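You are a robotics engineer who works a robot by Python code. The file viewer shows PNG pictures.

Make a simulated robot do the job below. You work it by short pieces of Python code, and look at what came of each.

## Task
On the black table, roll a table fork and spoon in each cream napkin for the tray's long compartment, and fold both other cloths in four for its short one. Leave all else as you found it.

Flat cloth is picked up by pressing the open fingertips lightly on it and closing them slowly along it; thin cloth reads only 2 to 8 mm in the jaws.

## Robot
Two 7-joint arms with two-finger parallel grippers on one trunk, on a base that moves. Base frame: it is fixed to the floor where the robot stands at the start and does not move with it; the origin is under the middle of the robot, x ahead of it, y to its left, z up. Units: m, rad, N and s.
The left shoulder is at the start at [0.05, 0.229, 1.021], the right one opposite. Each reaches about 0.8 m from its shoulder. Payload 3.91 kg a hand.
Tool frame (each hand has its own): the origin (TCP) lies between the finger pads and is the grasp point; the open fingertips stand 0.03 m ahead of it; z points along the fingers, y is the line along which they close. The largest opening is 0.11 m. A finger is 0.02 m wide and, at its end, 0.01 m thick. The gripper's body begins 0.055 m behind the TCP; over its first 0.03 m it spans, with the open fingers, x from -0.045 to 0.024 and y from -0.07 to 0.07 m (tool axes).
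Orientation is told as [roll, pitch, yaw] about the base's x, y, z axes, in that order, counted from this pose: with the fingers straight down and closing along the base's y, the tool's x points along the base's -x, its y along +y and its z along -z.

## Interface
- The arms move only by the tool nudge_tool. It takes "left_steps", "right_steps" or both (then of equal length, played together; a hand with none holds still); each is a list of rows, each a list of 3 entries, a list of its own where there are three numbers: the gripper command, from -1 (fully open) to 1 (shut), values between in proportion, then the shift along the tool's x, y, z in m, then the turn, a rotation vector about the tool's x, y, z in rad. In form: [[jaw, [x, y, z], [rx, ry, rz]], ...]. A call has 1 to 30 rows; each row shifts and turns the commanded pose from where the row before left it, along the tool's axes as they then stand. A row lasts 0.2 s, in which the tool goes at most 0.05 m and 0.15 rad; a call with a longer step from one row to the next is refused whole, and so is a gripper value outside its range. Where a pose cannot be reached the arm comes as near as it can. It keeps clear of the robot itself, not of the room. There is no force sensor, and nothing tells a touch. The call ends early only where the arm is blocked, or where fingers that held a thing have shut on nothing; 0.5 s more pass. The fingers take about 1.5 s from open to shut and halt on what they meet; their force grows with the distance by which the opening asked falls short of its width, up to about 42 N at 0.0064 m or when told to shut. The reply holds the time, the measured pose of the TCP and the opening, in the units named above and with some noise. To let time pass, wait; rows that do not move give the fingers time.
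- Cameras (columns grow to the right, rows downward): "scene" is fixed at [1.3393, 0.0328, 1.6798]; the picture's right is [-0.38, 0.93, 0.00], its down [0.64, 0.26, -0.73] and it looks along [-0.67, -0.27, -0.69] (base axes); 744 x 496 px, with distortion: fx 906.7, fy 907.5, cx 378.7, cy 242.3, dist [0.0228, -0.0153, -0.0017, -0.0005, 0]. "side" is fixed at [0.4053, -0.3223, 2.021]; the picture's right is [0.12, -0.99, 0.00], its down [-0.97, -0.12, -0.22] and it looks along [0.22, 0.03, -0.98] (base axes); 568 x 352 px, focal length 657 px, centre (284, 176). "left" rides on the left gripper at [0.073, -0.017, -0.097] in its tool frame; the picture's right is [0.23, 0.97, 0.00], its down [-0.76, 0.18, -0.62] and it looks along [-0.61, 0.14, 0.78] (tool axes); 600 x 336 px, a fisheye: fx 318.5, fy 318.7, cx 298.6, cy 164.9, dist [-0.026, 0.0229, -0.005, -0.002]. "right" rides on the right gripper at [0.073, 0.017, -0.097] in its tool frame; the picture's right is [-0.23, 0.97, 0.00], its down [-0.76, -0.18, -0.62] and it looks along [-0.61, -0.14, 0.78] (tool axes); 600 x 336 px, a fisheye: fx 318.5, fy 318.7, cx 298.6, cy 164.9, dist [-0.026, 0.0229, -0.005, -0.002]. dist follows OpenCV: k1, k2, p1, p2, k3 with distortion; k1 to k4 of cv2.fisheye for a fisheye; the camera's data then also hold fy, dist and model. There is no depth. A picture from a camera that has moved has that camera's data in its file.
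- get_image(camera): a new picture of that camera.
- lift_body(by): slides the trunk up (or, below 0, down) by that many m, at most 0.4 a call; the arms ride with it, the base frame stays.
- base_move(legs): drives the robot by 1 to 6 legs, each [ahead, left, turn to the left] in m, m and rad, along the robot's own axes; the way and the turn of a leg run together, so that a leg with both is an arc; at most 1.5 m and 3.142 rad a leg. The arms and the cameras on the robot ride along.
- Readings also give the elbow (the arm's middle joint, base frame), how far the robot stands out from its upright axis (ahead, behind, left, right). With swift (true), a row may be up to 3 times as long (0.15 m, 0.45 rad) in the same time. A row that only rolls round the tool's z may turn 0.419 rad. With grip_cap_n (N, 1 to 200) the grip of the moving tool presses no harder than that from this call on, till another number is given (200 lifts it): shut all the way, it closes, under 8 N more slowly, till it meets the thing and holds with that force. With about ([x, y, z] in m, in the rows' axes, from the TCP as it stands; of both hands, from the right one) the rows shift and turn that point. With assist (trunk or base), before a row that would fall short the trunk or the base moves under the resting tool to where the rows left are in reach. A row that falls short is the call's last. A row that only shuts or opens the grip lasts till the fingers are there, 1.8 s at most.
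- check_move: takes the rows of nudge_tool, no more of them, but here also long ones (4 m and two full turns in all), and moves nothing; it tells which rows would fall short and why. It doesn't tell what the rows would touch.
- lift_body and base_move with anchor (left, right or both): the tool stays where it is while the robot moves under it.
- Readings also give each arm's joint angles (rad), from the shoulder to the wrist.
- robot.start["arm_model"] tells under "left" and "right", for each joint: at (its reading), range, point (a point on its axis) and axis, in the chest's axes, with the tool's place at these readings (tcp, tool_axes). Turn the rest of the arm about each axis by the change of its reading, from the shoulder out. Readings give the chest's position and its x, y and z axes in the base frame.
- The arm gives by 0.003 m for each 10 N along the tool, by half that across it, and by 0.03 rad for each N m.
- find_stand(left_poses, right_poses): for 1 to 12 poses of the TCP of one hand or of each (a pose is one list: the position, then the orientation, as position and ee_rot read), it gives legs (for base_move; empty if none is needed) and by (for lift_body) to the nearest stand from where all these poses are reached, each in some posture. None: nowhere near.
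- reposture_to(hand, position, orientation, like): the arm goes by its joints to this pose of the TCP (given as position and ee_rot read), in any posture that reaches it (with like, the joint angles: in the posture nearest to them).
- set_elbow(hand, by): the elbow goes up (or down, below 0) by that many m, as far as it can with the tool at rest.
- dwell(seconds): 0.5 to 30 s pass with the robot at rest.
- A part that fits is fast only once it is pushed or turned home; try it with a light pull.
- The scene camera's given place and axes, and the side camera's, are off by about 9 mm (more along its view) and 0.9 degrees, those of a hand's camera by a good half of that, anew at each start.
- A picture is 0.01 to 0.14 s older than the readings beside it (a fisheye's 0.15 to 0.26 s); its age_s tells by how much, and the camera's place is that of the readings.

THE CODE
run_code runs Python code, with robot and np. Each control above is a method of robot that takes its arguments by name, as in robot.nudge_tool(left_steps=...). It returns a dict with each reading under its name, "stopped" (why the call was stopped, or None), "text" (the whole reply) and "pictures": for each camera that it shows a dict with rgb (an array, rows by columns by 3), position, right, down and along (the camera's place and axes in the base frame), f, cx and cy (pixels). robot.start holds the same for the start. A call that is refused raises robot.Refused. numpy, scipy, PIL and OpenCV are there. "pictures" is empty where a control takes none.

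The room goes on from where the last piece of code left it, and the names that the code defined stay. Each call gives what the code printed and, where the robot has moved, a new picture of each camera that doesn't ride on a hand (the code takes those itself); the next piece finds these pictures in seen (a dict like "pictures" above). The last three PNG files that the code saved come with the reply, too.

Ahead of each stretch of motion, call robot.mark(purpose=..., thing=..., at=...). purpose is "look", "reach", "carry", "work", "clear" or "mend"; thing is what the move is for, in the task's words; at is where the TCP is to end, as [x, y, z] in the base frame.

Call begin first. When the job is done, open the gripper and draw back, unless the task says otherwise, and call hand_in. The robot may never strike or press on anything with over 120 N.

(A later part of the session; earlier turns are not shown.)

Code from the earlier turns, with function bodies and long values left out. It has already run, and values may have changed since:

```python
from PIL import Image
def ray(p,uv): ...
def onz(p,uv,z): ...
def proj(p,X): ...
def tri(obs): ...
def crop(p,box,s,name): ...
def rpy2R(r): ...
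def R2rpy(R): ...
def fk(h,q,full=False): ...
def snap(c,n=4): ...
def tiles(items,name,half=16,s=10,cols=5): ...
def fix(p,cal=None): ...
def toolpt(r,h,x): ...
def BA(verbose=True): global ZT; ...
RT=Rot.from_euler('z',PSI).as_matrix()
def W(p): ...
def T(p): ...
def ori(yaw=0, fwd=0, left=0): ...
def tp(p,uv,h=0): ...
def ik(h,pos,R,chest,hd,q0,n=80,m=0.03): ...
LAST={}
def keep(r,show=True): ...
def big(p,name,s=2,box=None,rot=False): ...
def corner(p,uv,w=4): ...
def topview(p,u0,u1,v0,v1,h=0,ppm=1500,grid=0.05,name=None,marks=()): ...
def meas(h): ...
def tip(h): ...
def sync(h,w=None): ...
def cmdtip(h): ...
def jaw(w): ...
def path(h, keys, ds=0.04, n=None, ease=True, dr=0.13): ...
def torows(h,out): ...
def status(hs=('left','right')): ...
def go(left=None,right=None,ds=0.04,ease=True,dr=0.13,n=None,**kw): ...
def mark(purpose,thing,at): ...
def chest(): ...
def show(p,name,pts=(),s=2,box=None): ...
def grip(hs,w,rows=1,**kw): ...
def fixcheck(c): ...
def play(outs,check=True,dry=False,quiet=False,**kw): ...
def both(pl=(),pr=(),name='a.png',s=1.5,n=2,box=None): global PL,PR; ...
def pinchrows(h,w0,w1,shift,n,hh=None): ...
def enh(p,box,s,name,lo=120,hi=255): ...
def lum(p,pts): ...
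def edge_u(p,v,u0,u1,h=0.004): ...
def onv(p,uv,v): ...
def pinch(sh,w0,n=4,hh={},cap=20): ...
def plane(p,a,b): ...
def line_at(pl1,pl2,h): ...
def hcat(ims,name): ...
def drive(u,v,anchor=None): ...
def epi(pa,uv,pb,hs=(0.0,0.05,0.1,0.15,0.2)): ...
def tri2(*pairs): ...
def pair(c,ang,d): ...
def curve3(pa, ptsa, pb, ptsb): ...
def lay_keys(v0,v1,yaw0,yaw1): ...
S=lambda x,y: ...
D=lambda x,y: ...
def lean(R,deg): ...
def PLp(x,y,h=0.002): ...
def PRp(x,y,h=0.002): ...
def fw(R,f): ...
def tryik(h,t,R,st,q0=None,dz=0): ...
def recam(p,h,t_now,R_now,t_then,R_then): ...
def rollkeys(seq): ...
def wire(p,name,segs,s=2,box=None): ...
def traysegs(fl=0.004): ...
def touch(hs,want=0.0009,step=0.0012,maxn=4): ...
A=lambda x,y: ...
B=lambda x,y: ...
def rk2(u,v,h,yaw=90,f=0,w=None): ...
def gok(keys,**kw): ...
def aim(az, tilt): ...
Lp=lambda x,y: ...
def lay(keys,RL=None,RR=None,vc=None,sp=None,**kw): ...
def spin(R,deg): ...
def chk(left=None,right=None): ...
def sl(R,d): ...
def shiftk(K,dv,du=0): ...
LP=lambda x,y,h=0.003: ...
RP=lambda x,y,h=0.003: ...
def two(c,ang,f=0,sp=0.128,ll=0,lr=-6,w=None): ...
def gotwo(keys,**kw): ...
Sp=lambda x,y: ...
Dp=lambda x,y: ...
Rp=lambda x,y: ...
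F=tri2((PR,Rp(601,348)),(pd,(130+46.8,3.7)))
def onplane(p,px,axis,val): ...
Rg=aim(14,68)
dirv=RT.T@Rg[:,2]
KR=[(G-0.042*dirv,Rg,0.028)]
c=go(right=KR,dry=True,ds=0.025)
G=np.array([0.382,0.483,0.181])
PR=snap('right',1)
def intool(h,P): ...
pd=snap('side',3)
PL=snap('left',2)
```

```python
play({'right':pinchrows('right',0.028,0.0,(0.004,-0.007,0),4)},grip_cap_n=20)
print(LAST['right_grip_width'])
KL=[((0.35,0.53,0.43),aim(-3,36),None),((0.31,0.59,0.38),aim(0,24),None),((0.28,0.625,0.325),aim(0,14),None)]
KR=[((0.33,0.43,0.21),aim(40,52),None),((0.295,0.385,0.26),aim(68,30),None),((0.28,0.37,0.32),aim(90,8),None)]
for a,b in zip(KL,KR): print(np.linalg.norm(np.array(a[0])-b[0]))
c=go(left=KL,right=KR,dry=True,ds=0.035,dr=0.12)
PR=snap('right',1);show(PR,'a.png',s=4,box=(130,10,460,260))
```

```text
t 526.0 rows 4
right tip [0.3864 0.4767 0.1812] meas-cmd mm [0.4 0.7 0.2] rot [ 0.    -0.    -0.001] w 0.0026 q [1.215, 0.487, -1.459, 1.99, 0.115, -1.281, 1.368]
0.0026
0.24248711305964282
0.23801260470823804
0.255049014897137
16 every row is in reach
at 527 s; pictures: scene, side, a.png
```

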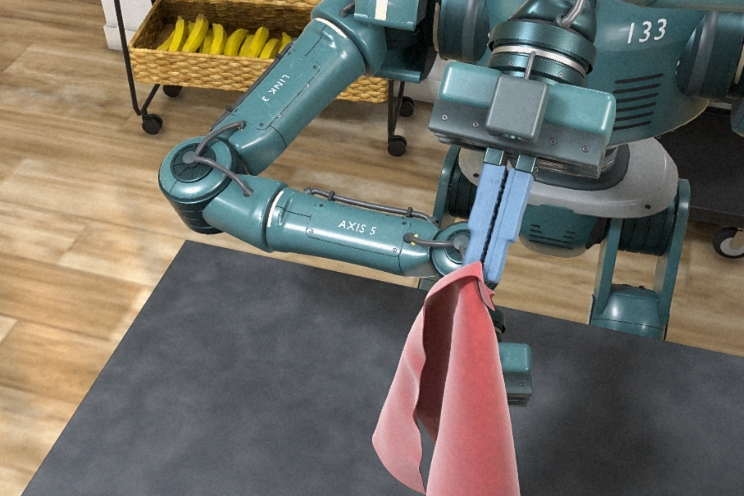

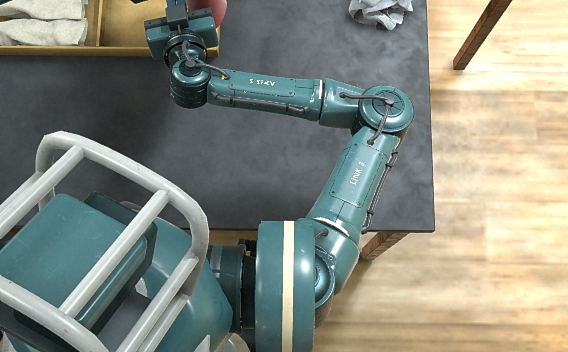

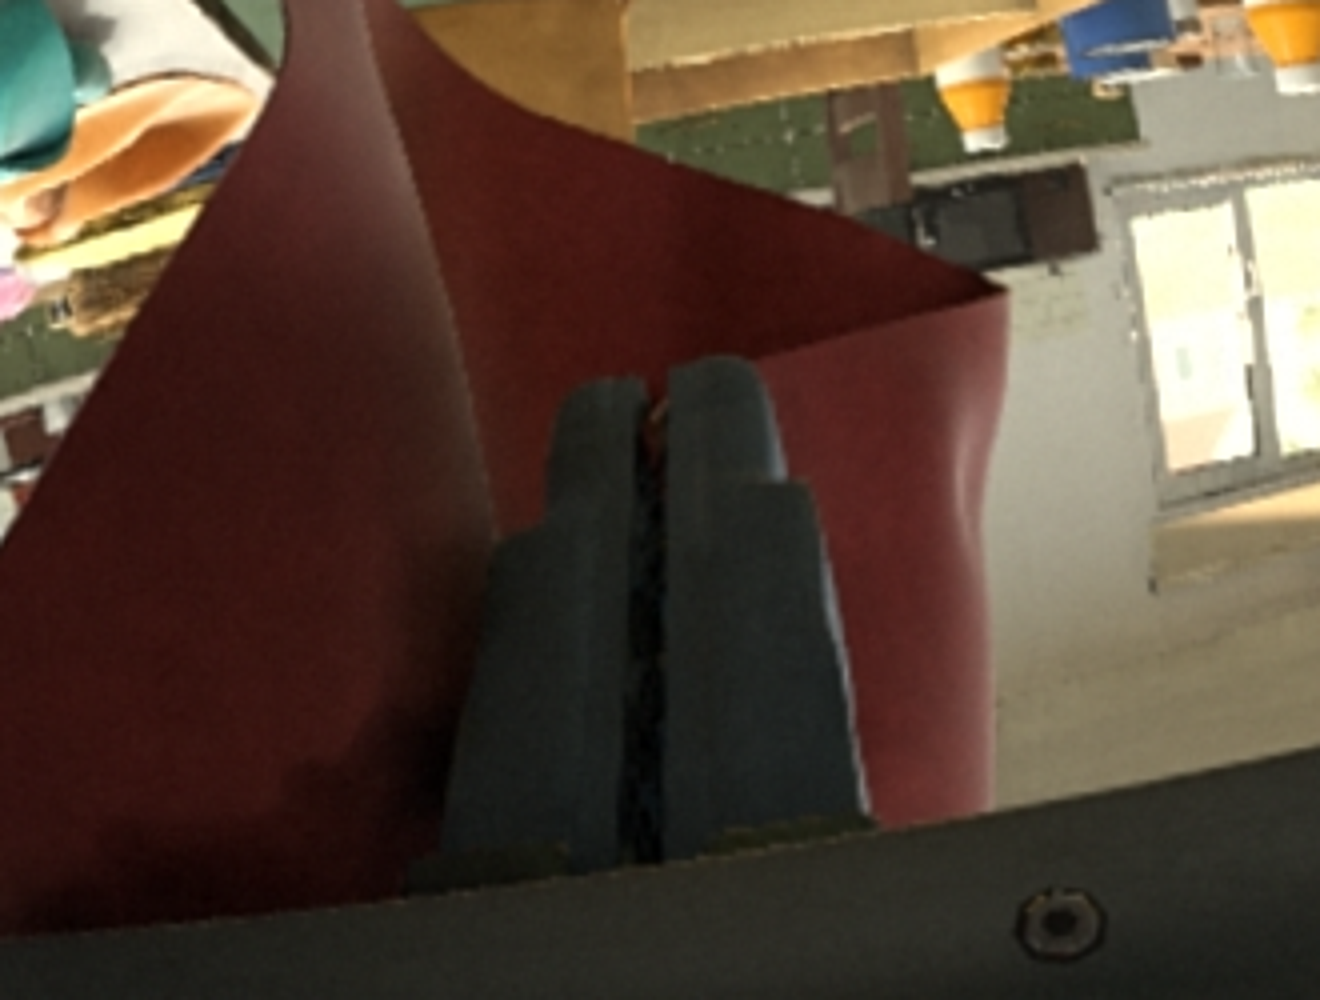

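```python
mark('work','red cloth',(0.27,0.53,0.33))
KL=[((0.345,0.55,0.435),aim(-3,36),None),((0.30,0.625,0.385),aim(0,24),None),((0.27,0.657,0.33),aim(0,14),None)]
KR=[((0.33,0.45,0.215),aim(40,52),None),((0.29,0.42,0.265),aim(68,30),None),((0.27,0.402,0.325),aim(90,8),None)]
go(left=KL,right=KR,ds=0.035,dr=0.12)
keep(robot.dwell(seconds=0.8),False)
```

```text
t 530.7 rows 16
left tip [0.2703 0.6583 0.3305] meas-cmd mm [0.3 1.3 0.5] rot [ 0.003 -0.004  0.   ] w 0.0017 q [2.236, 0.747, -1.747, 1.85, 1.89, -1.599, 1.082]
right tip [0.2697 0.4024 0.325 ] meas-cmd mm [-0.3  0.4  0. ] rot [0.    0.    0.002] w 0.0017 q [1.901, 0.517, -1.388, 1.588, 1.937, -1.773, -0.408]
at 532 s; pictures: scene, side
```

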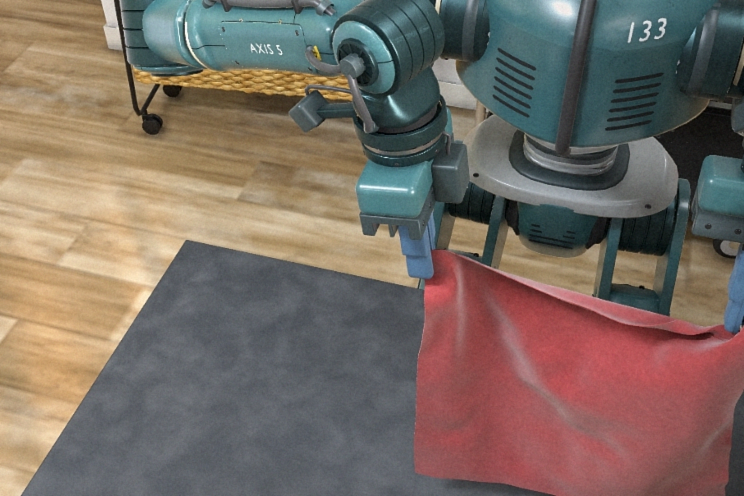

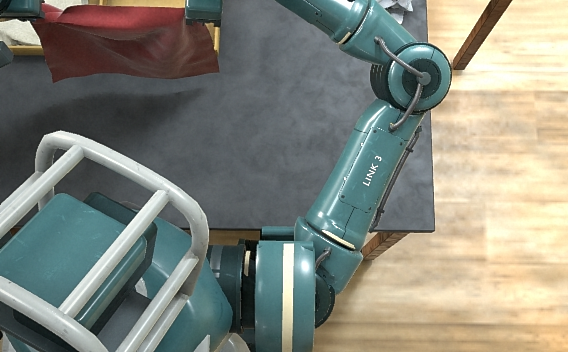

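```python
both(name='a.png',n=1);ps=snap('scene',2);pd=snap('side',2)
show(ps,'b.png',s=3,box=(360,170,744,496));show(pd,'c.png',s=4,box=(0,0,280,170))
```

```text
at 533 s; pictures: a.png, b.png, c.png
```

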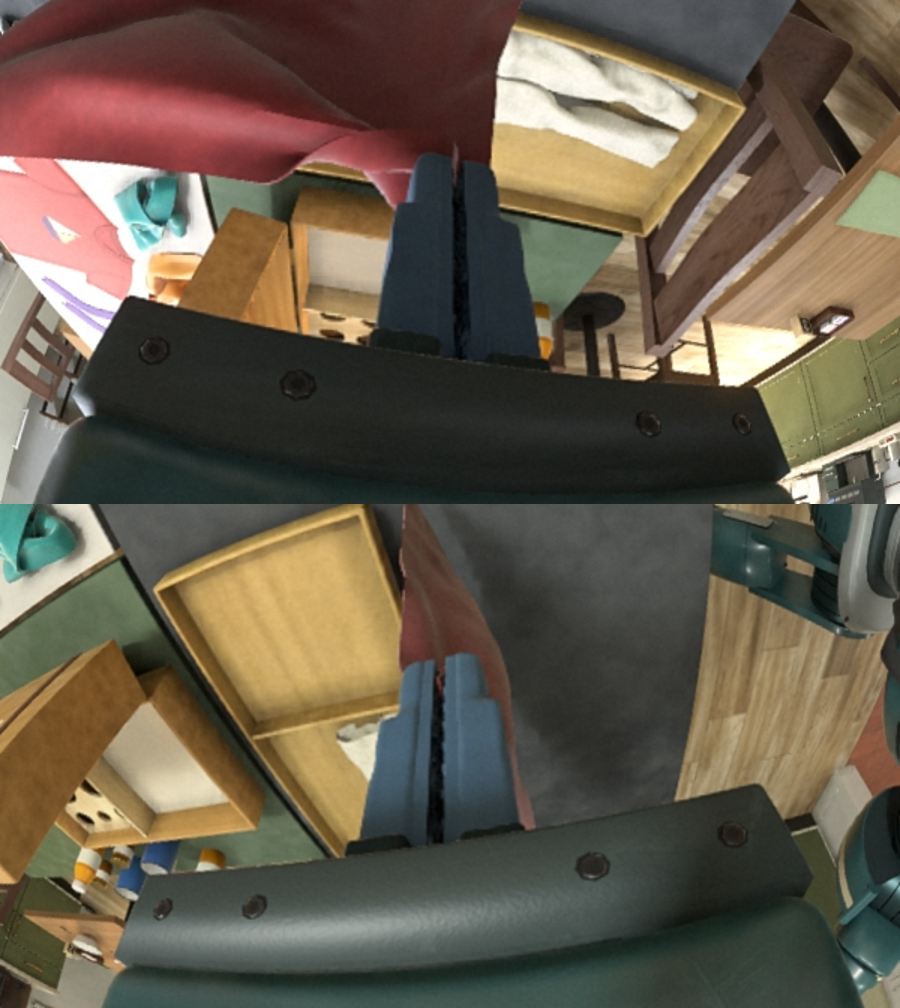

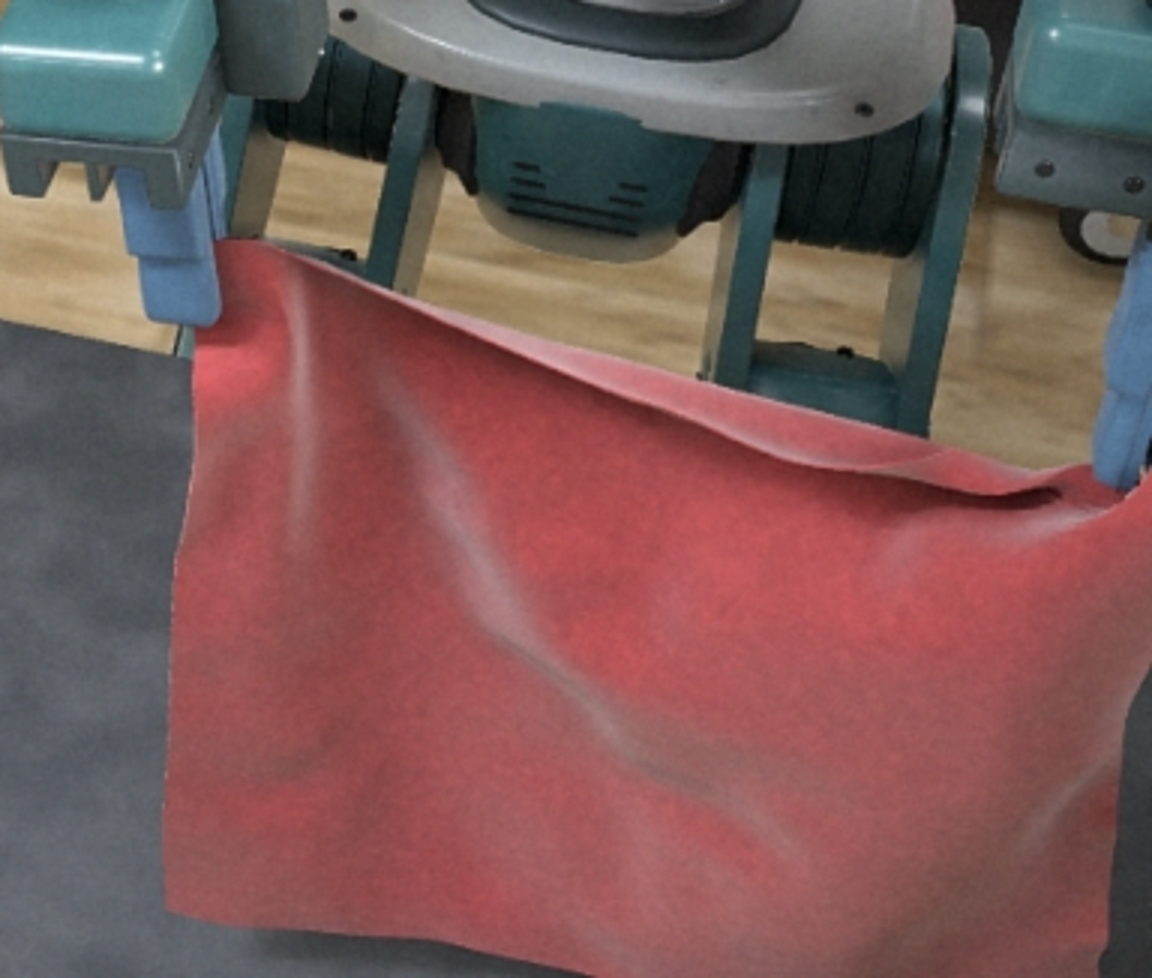

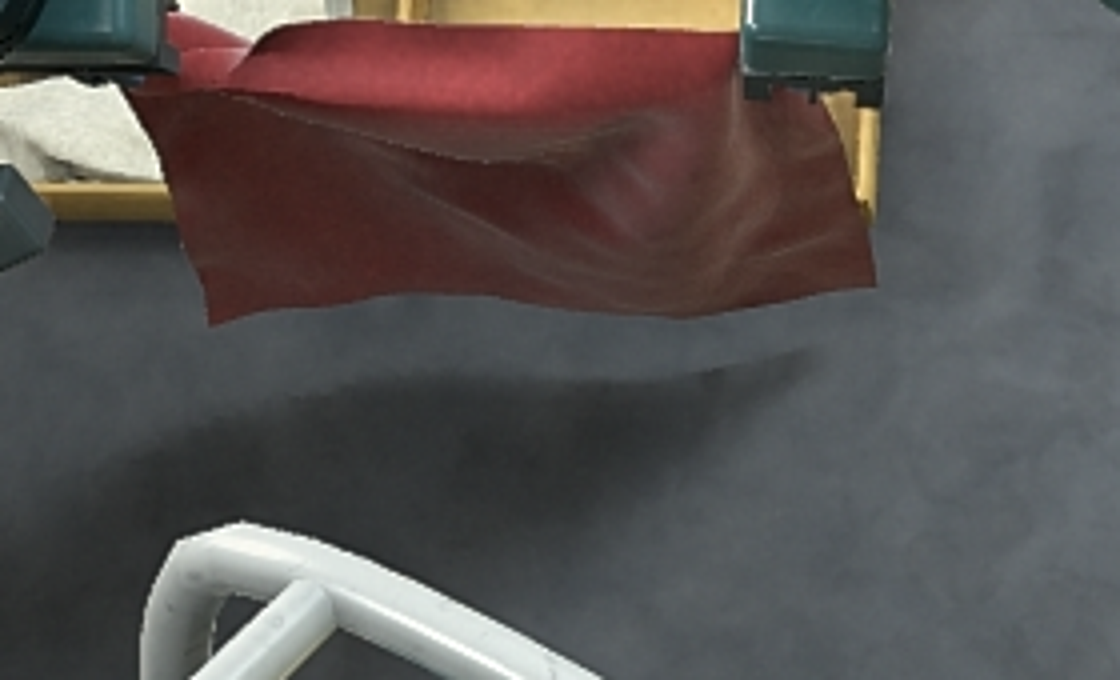

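```python
VC=0.53;SP=0.264
RLh=aim(0,10);RRh=aim(90,8)
K0=[(0.14,0.32,0)];K=[(0.165,0.285,0),(0.22,0.222,4),(0.295,0.145,8)];K2=[(0.25,0.125,15),(0.205,0.08,24),(0.17,0.033,32),(0.155,0.014,33),(0.125,0.04,33)]
LL=[((u,VC+SP/2,h),fw(aim(0,0),f),None) for u,h,f in K0+K+K2];RR_=[((u,VC-SP/2,h),fw(RRh,f),None) for u,h,f in K0+K+K2]
c=chk(LL,RR_)
if fixcheck(c):
    mark('work','red cloth, first fold',(0.155,VC,0.015))
    RLh=aim(0,0)
    lay(K0,ds=0.022,dr=0.05,quiet=True)
    lay(K,ds=0.03)
    ps=snap('scene',3);pd=snap('side',3);both(name='a.png',n=2)
    topview(ps,0.05,0.40,0.30,0.80,h=0.002,ppm=2000,grid=0.05,name='b.png')
```

```text
left hand would fall short: row 8, 9 (row 8: joint 4 at its end (1 is at the shoulder); short by 0.013 m and 0.017 rad; the last pose is in reach with the trunk moved by 0.1 m; with assist the robot looks for a place from which the rows are in reach)
right hand would fall short: row 9 (row 9: joint 4 at its end (1 is at the shoulder); short by 0.02 m and 0.0 rad; the last pose is in reach with the trunk moved by 0.05 m; with assist the robot looks for a place from which the rows are in reach)
at 533 s; pictures: scene, side
```

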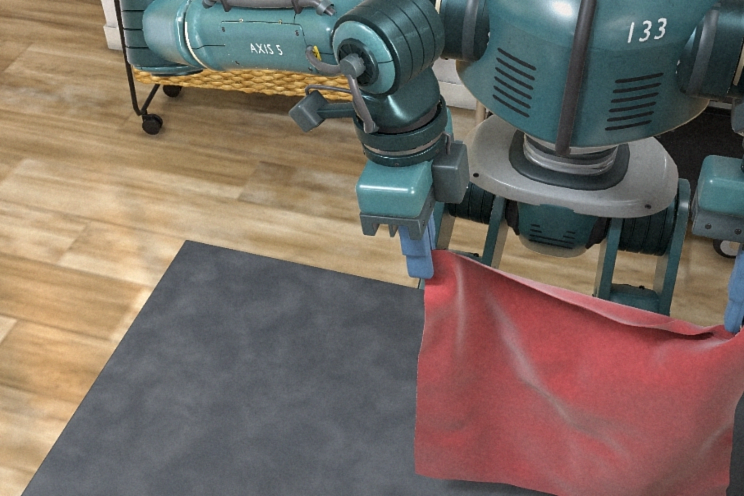

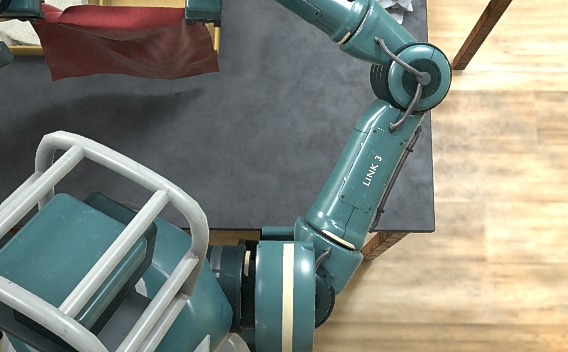

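```python
K0=[(0.148,0.32,0)];K=[(0.172,0.285,0),(0.226,0.222,4),(0.30,0.145,8)];K2=[(0.255,0.125,15),(0.21,0.08,22),(0.175,0.033,28),(0.16,0.014,28),(0.13,0.04,20)]
LL=[((u,VC+SP/2,h),fw(aim(0,0),f*0.5),None) for u,h,f in K0+K+K2];RR_=[((u,VC-SP/2,h),fw(RRh,f),None) for u,h,f in K0+K+K2]
c=chk(LL,RR_)
if fixcheck(c):
    mark('work','red cloth, first fold',(0.16,VC,0.015))
    RLh=aim(0,0)
    lay(K0,ds=0.022,dr=0.05,quiet=True)
    lay(K,ds=0.03)
    ps=snap('scene',3);pd=snap('side',3);both(name='a.png',n=2)
    topview(ps,0.05,0.40,0.30,0.80,h=0.002,ppm=2000,grid=0.05,name='b.png')
```

```text
every row is in reach
t 538.5 rows 9
left tip [0.301  0.663  0.1449] meas-cmd mm [ 1.   1.  -0.1] rot [-0.    -0.003 -0.002] w 0.0017 q [1.916, 0.728, -1.953, 1.85, 1.651, -1.293, 1.082]
right tip [0.2996 0.3978 0.1447] meas-cmd mm [-0.4 -0.2 -0.3] rot [-0.004  0.003 -0.002] w 0.0017 q [1.611, 0.609, -1.573, 1.798, 1.531, -1.407, -0.387]
at 539 s; pictures: scene, side, a.png, b.png
```

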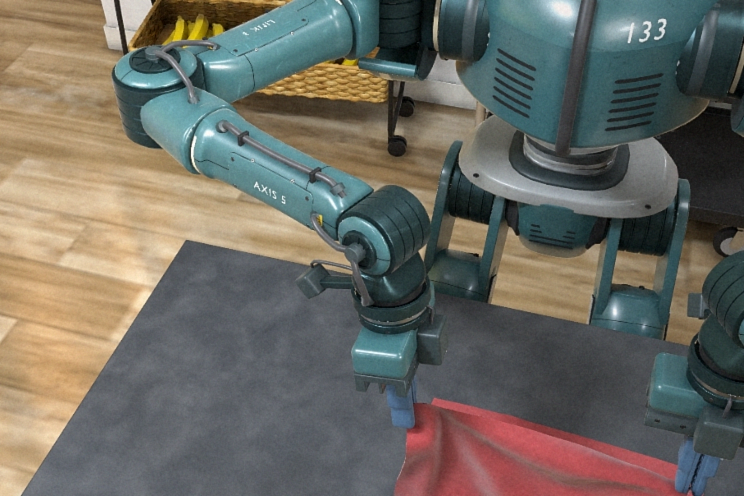

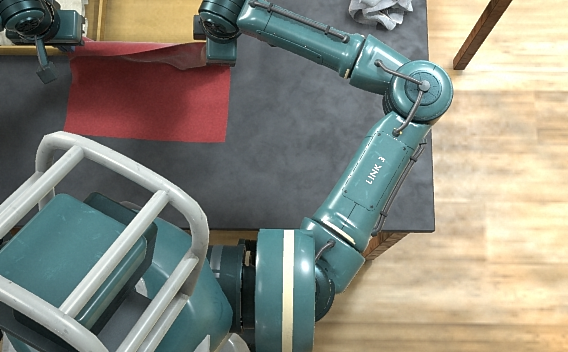

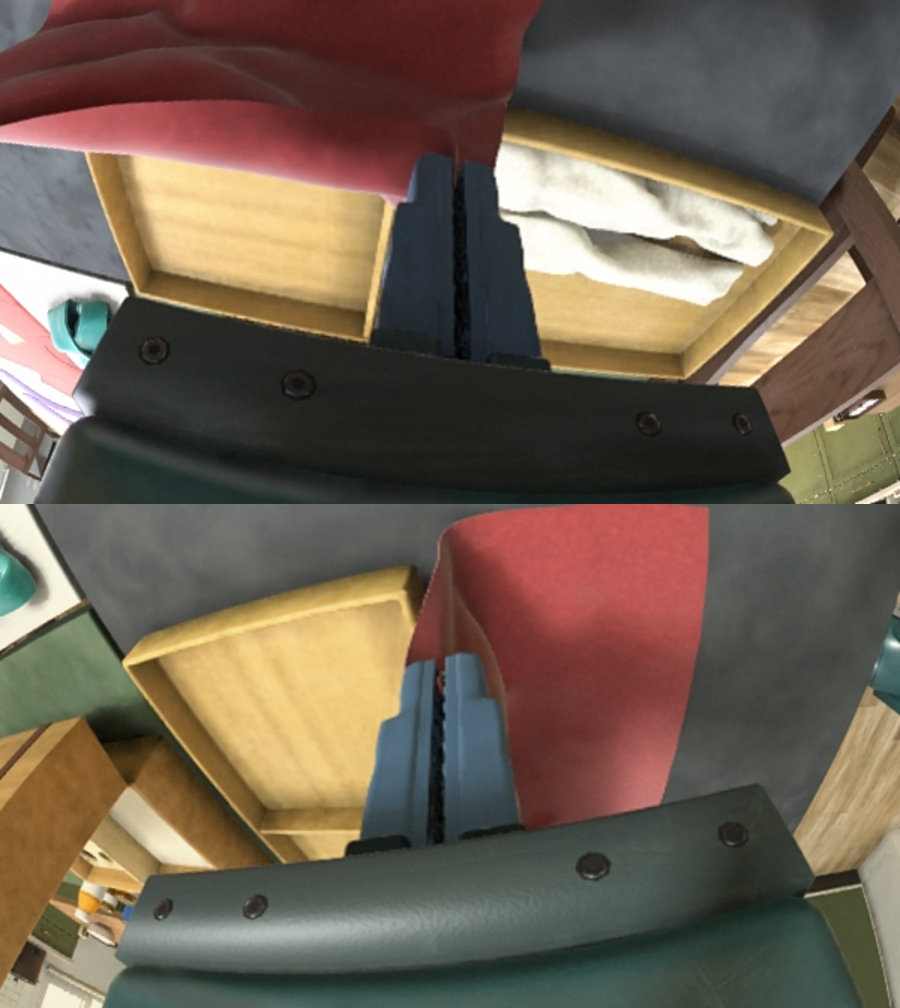

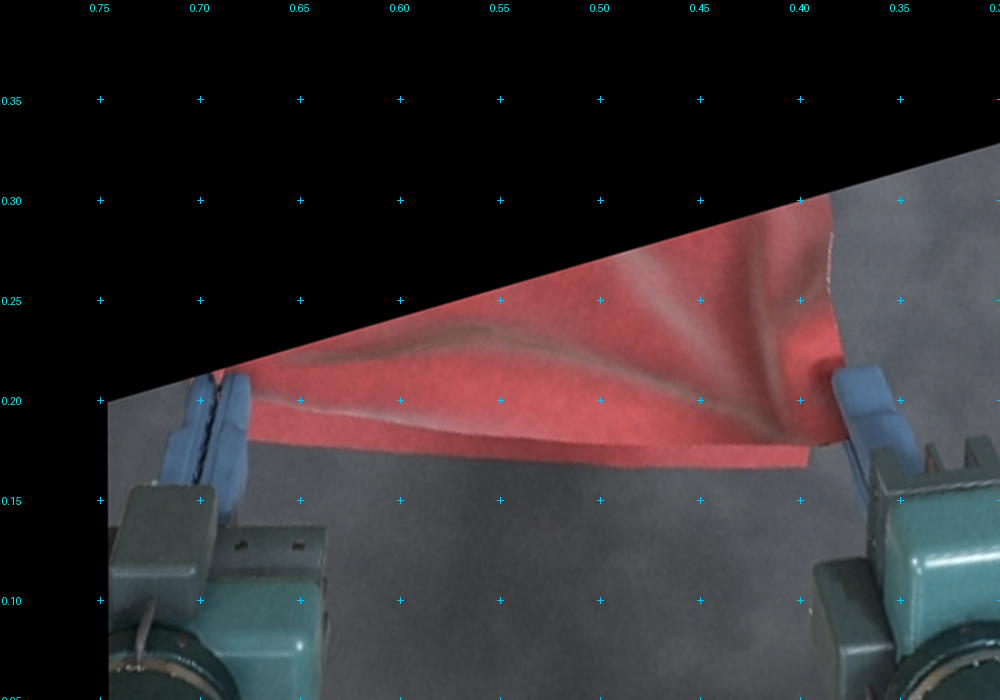

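```python
print(tp(pd,(64,133),0.002),tp(pd,(225.5,141.5),0.002),PRp(708,507))
KL=[((0.275,0.667,0.125),aim(0,10),None),((0.238,0.672,0.078),aim(2,12),None),((0.212,0.673,0.03),aim(3,10),None)]
KR=[((0.262,0.403,0.125),fw(RRh,15),None),((0.22,0.407,0.08),fw(RRh,23),None),((0.19,0.408,0.032),fw(RRh,30),None)]
go(left=KL,right=KR,ds=0.028)
ps=snap('scene',3);pd=snap('side',3);both(name='a.png',n=2)
show(ps,'b.png',s=3,box=(360,300,744,496));show(pd,'c.png',s=4,box=(20,30,290,180))
```

```text
[[0.1804 0.7065 0.002 ]] [[0.1667 0.3947 0.002 ]] [0.166  0.3995 0.002 ]
t 541.2 rows 7
left tip [0.214  0.6739 0.0301] meas-cmd mm [2.  0.9 0.1] rot [-0.005 -0.006  0.001] w 0.0017 q [1.728, 0.836, -2.119, 2.176, 1.211, -1.131, 1.482]
right tip [0.1898 0.4085 0.0324] meas-cmd mm [-0.2  0.5  0.4] rot [ 0.001 -0.003 -0.003] w 0.0017 q [1.347, 0.648, -1.885, 2.363, 0.567, -1.389, 0.278]
at 541 s; pictures: scene, side, a.png, b.png, c.png
```

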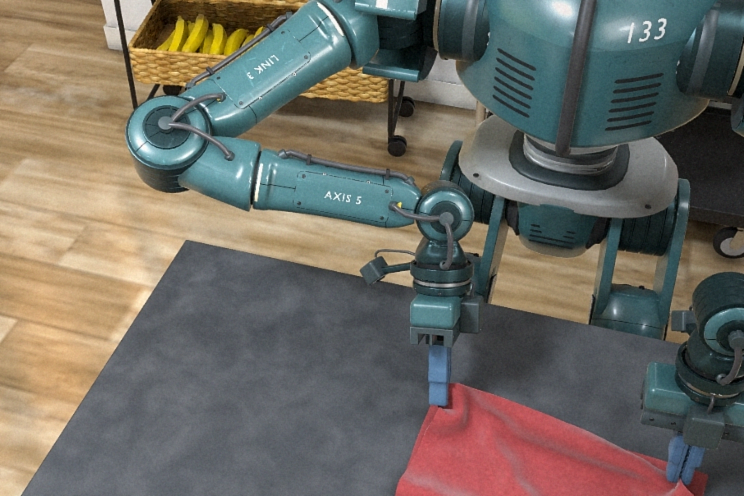

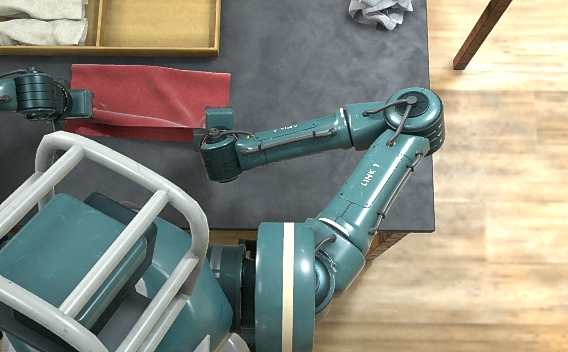

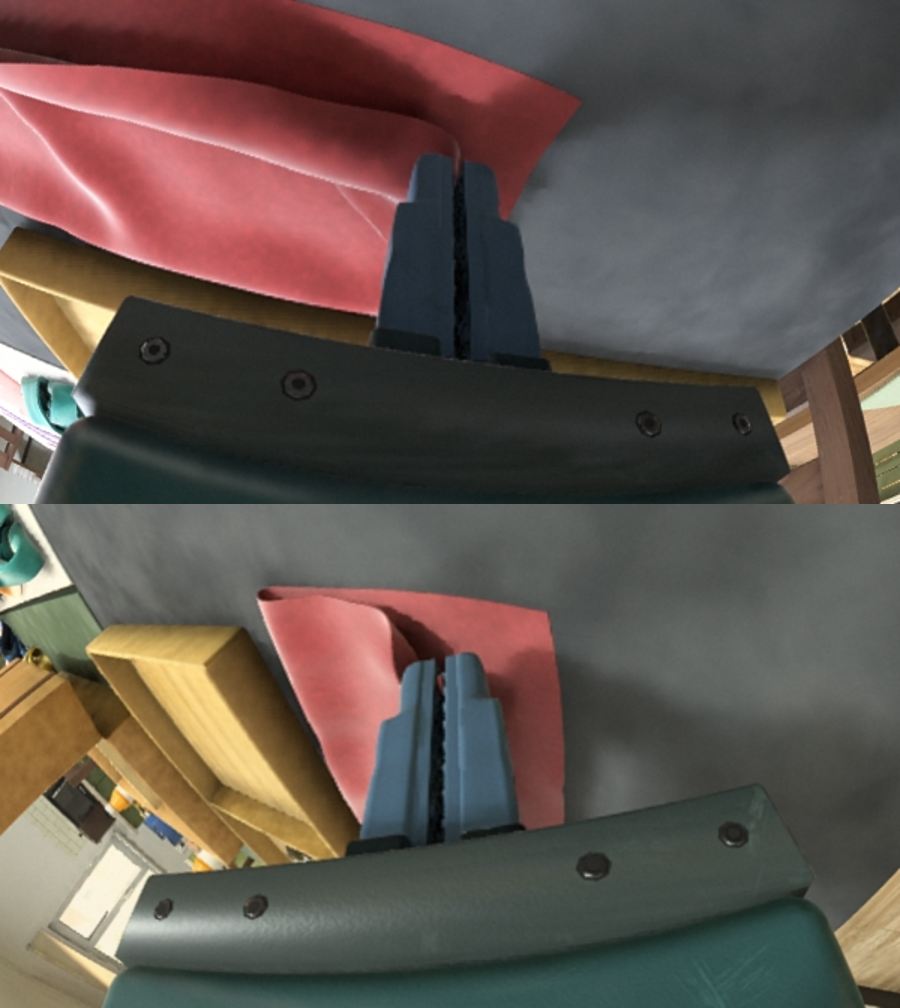

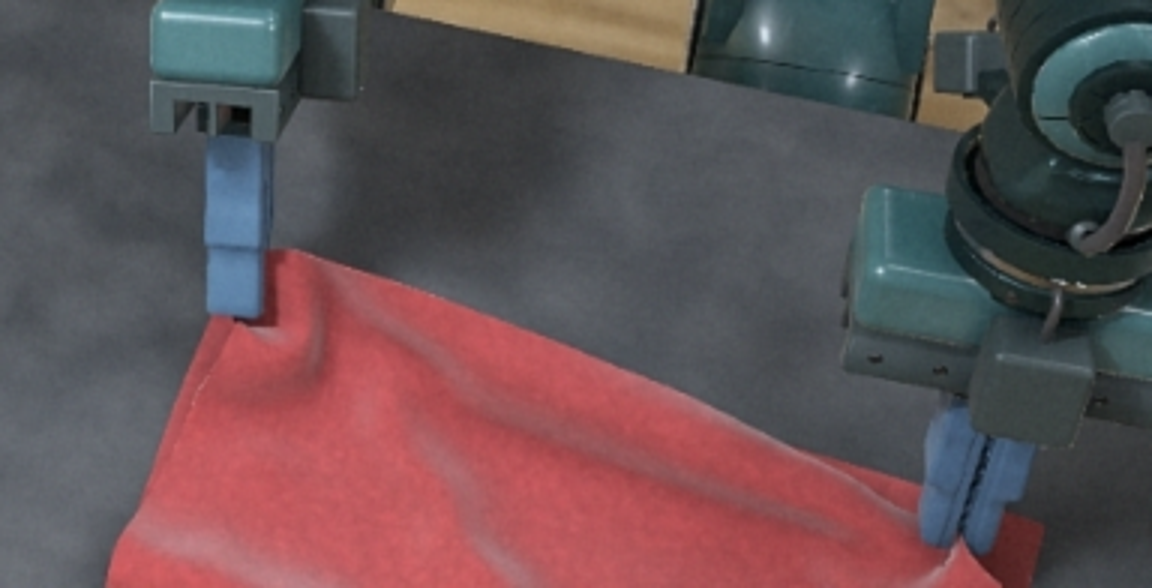

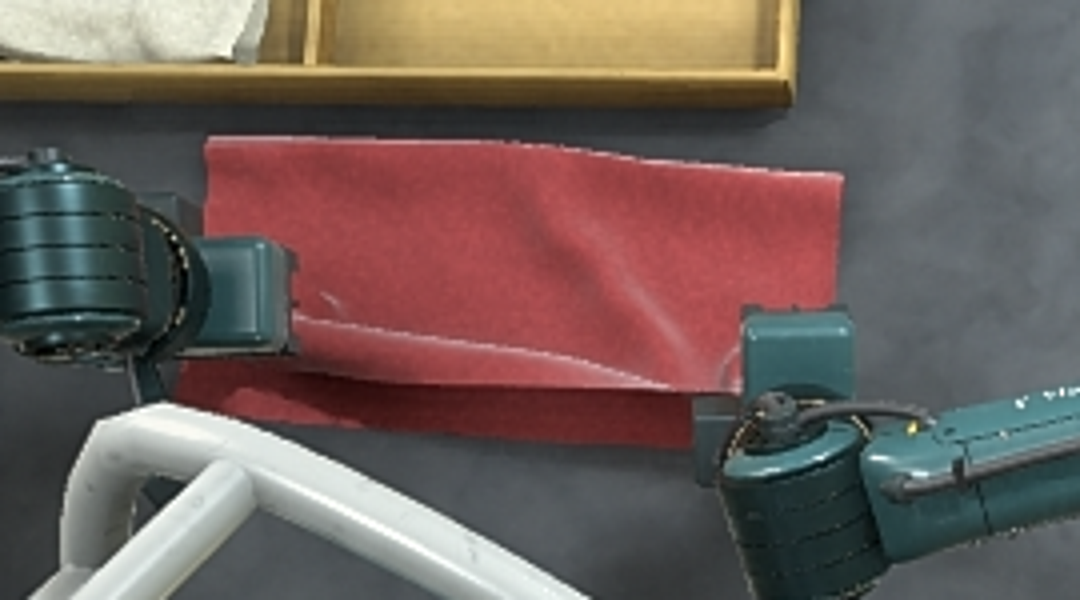

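```python
print('L corner',PLp(581,102),'fold',tp(pd,(20+207/4,30+138/4),0.008))
print('R corner',PRp(548,612),'fold',PRp(259,595,0.007),tp(pd,(20+842/4,30+175/4),0.008))
ps=snap('scene',6);show(ps,'b.png',s=10,box=(640,420,744,496));show(PL,'a.png',s=6,box=(200,50,400,190))
```

```text
L corner [0.1858 0.7112 0.002 ] fold [[0.3184 0.7009 0.008 ]]
R corner [0.1661 0.3988 0.002 ] fold [0.3041 0.3932 0.007 ] [[0.3022 0.3886 0.008 ]]
at 541 s; pictures: b.png, a.png
```

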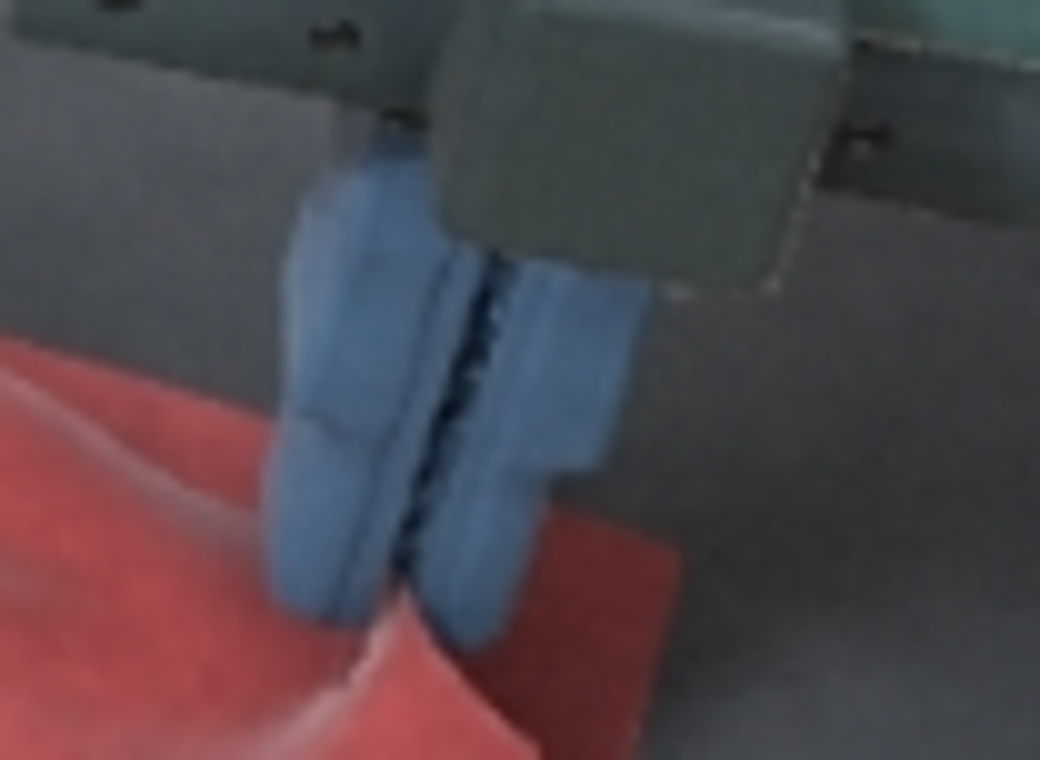

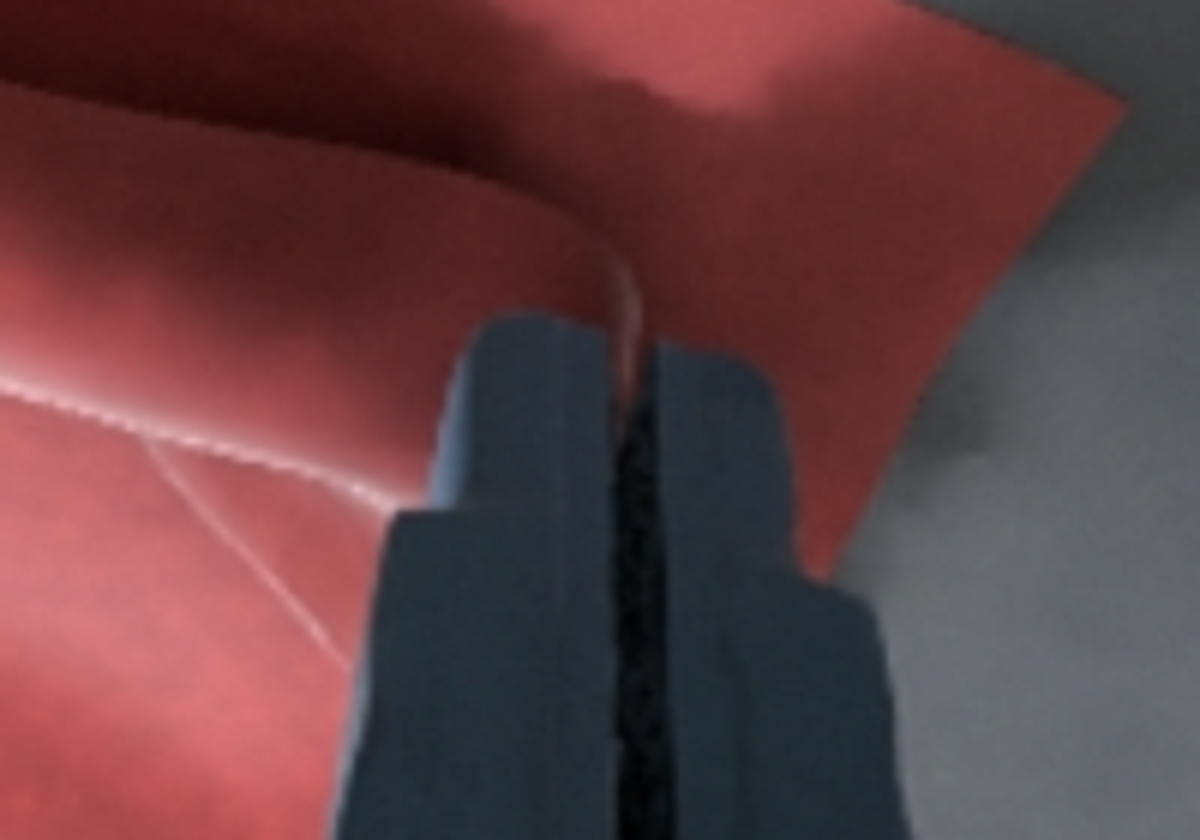

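```python
KL=[((0.27,0.68,0.09),aim(2,10),None),((0.342,0.683,0.132),aim(2,10),None)]
KR=[((0.25,0.405,0.088),fw(RRh,20),None),((0.326,0.404,0.127),fw(RRh,10),None)]
KL2=[((0.29,0.686,0.115),aim(2,10),None),((0.243,0.689,0.07),aim(3,10),None),((0.215,0.69,0.03),aim(3,10),None)]
KR2=[((0.272,0.406,0.112),fw(RRh,15),None),((0.225,0.408,0.068),fw(RRh,23),None),((0.198,0.409,0.03),fw(RRh,30),None)]
go(left=KL,right=KR,ds=0.03,quiet=True)
go(left=KL2,right=KR2,ds=0.028)
pd=snap('side',3);both(name='a.png',n=2);show(pd,'c.png',s=4,box=(20,30,290,180))
```

```text
t 545.3 rows 8
left tip [0.2178 0.6893 0.0314] meas-cmd mm [ 2.8 -0.7  1.4] rot [ 0.    -0.004 -0.002] w 0.0017 q [1.756, 0.876, -2.147, 2.171, 1.222, -1.115, 1.431]
right tip [0.1979 0.4093 0.0302] meas-cmd mm [-0.1  0.3  0.2] rot [-0.004  0.001  0.003] w 0.0017 q [1.377, 0.637, -1.906, 2.332, 0.586, -1.354, 0.271]
at 545 s; pictures: scene, side, a.png, c.png
```

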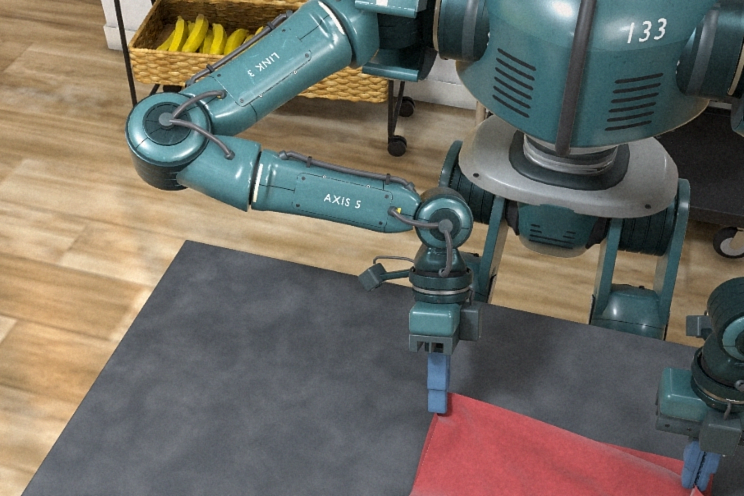

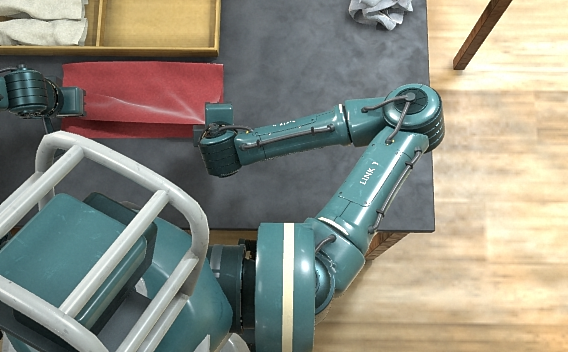

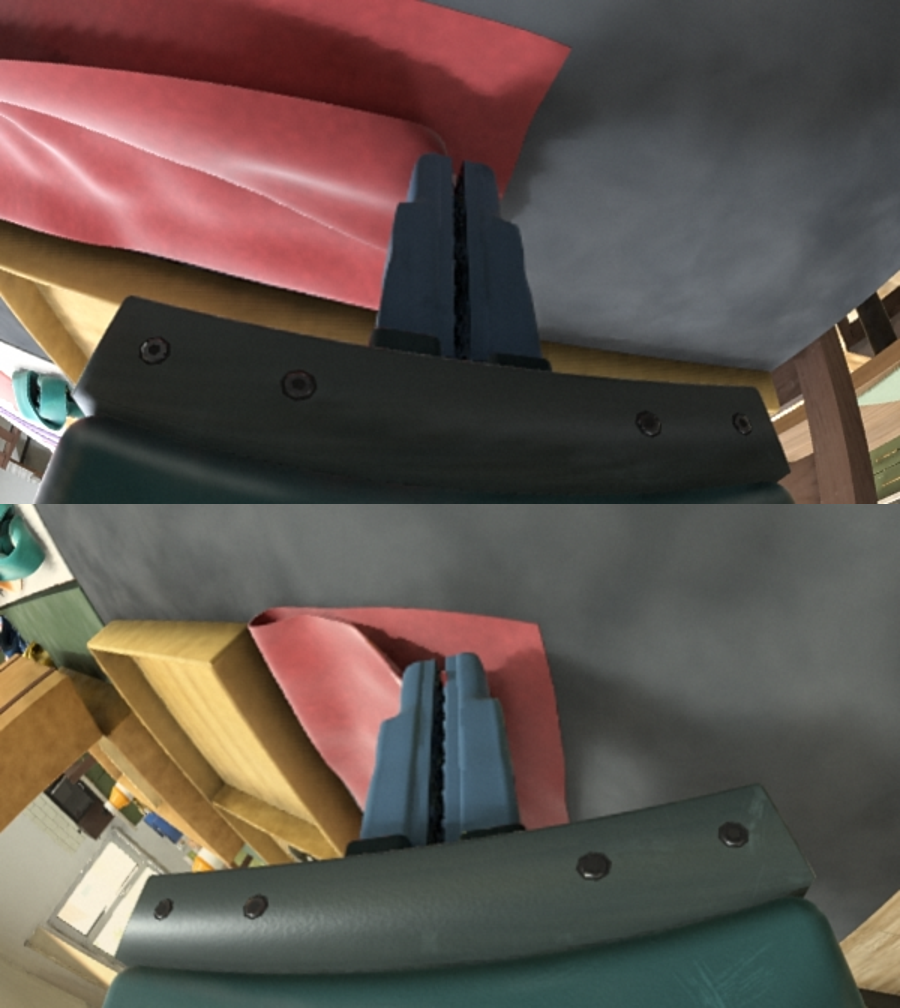

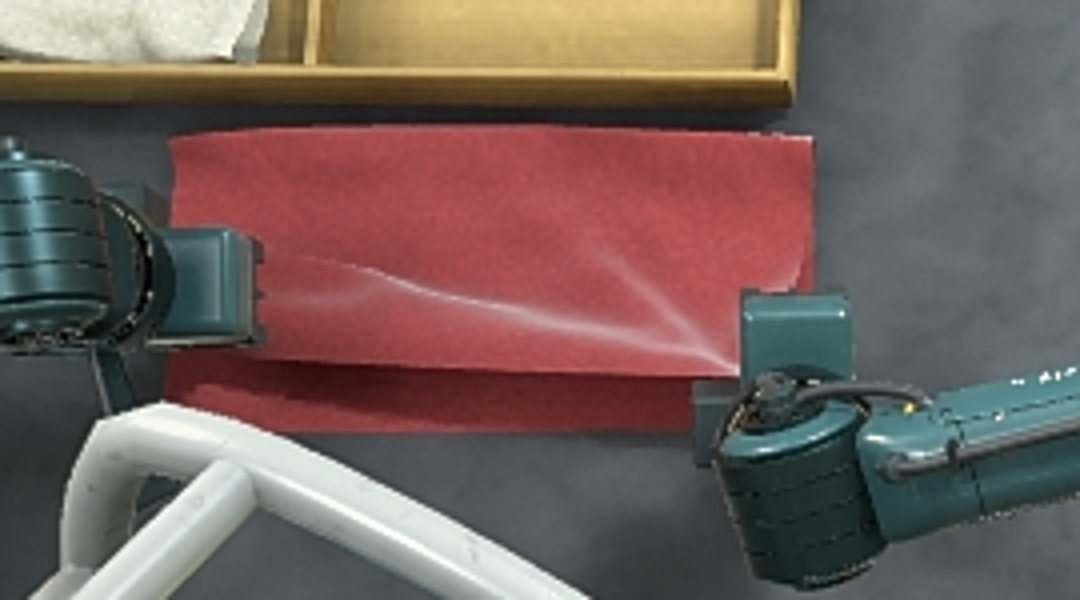

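```python
print('L corner',PLp(571,48),'fold',tp(pd,(20+170/4,30+140/4),0.006))
print('R corner',PRp(539,625),'fold',PRp(249,625,0.007),tp(pd,(20+813/4,30+138/4),0.008))
print('mid',tp(pd,(20+500/4,30+432/4),0.002),tp(pd,(20+500/4,30+125/4),0.006))
ps=snap('scene',6)
a=Image.fromarray(ps['rgb']).crop((400,370,490,460)).resize((720,720),Image.BICUBIC);b=Image.fromarray(ps['rgb']).crop((654,406,744,496)).resize((720,720),Image.BICUBIC)
c=Image.new('RGB',(1440,720));c.paste(a,(0,0));c.paste(b,(720,0));c.save('a.png')
```

```text
L corner [0.1731 0.7158 0.002 ] fold [[0.3179 0.7197 0.006 ]]
R corner [0.1772 0.4037 0.002 ] fold [0.3301 0.4116 0.007 ] [[0.3213 0.4034 0.008 ]]
mid [[0.1721 0.5497 0.002 ]] [[0.3274 0.5578 0.006 ]]
at 545 s; pictures: a.png
```

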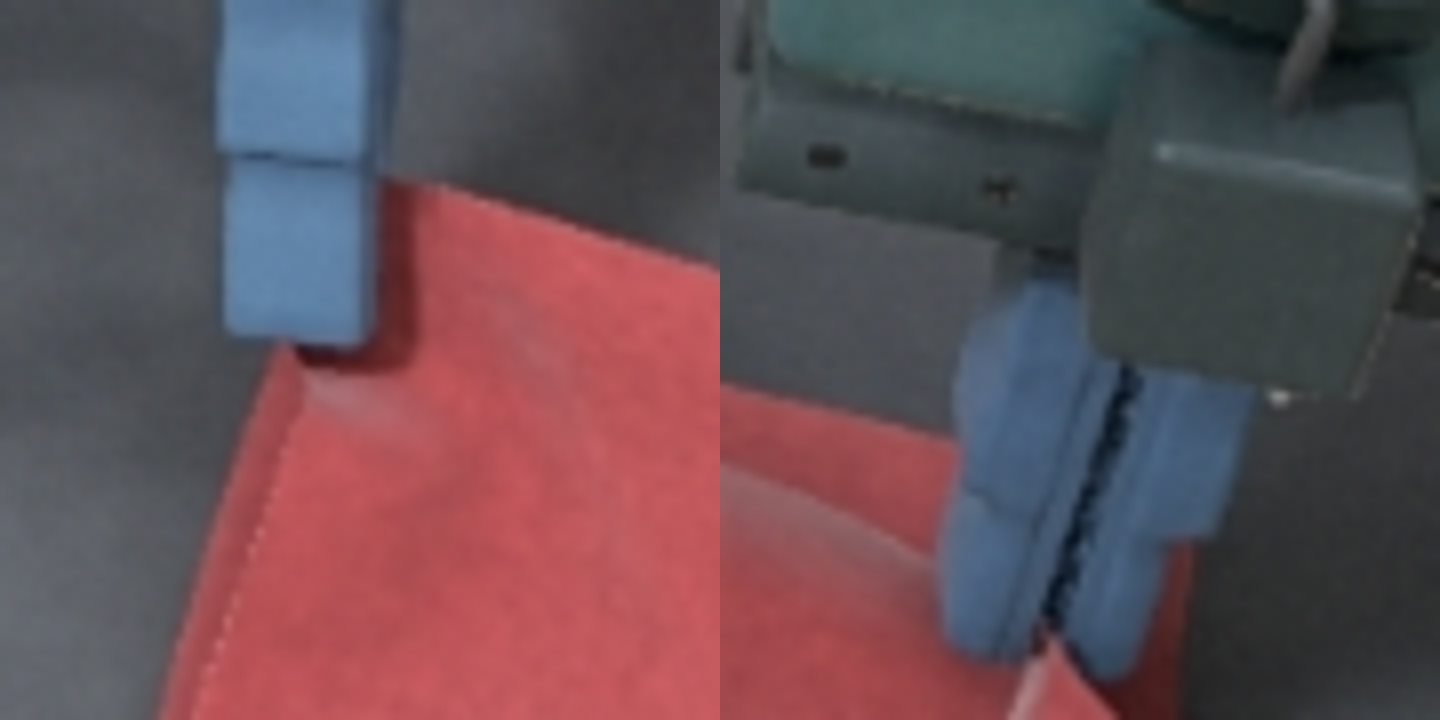

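```python
RLf=aim(2,8);RRf=fw(RRh,30)
KL=[((0.192,0.693,0.009),RLf,None)];KR=[((0.191,0.414,0.013),RRf,None)]
KL2=[((0.191,0.698,0.011),RLf,0.016),((0.186,0.706,0.014),RLf,0.024),((0.178,0.708,0.045),RLf,0.03)]
KR2=[((0.189,0.414,0.0175),RRf,0.016),((0.174,0.412,0.02),RRf,0.022),((0.16,0.408,0.045),fw(RRh,24),0.028)]
c=go(left=KL+KL2,right=KR+KR2,dry=True,ds=0.012)
if fixcheck(c):
    go(left=KL,right=KR,ds=0.014,quiet=True)
    mark('clear','red cloth',(0.17,0.55,0.045))
    go(left=KL2[:1],right=KR2[:1],n=2,quiet=True)
    go(left=KL2[1:],right=KR2[1:],ds=0.012)
    pd=snap('side',3);both(name='a.png',n=2);show(pd,'c.png',s=4,box=(20,30,290,180))
```

```text
9 every row is in reach
t 548.8 rows 5
left tip [0.1797 0.7085 0.0454] meas-cmd mm [1.7 0.5 0.4] rot [ 0.002 -0.003 -0.   ] w 0.0287 q [1.794, 1.007, -2.15, 2.3, 1.244, -1.173, 1.384]
right tip [0.1598 0.408  0.0456] meas-cmd mm [-0.2  0.   0.6] rot [ 0.002 -0.001  0.003] w 0.0284 q [1.388, 0.654, -1.85, 2.428, 0.73, -1.407, 0.284]
at 549 s; pictures: scene, side, a.png, c.png
```

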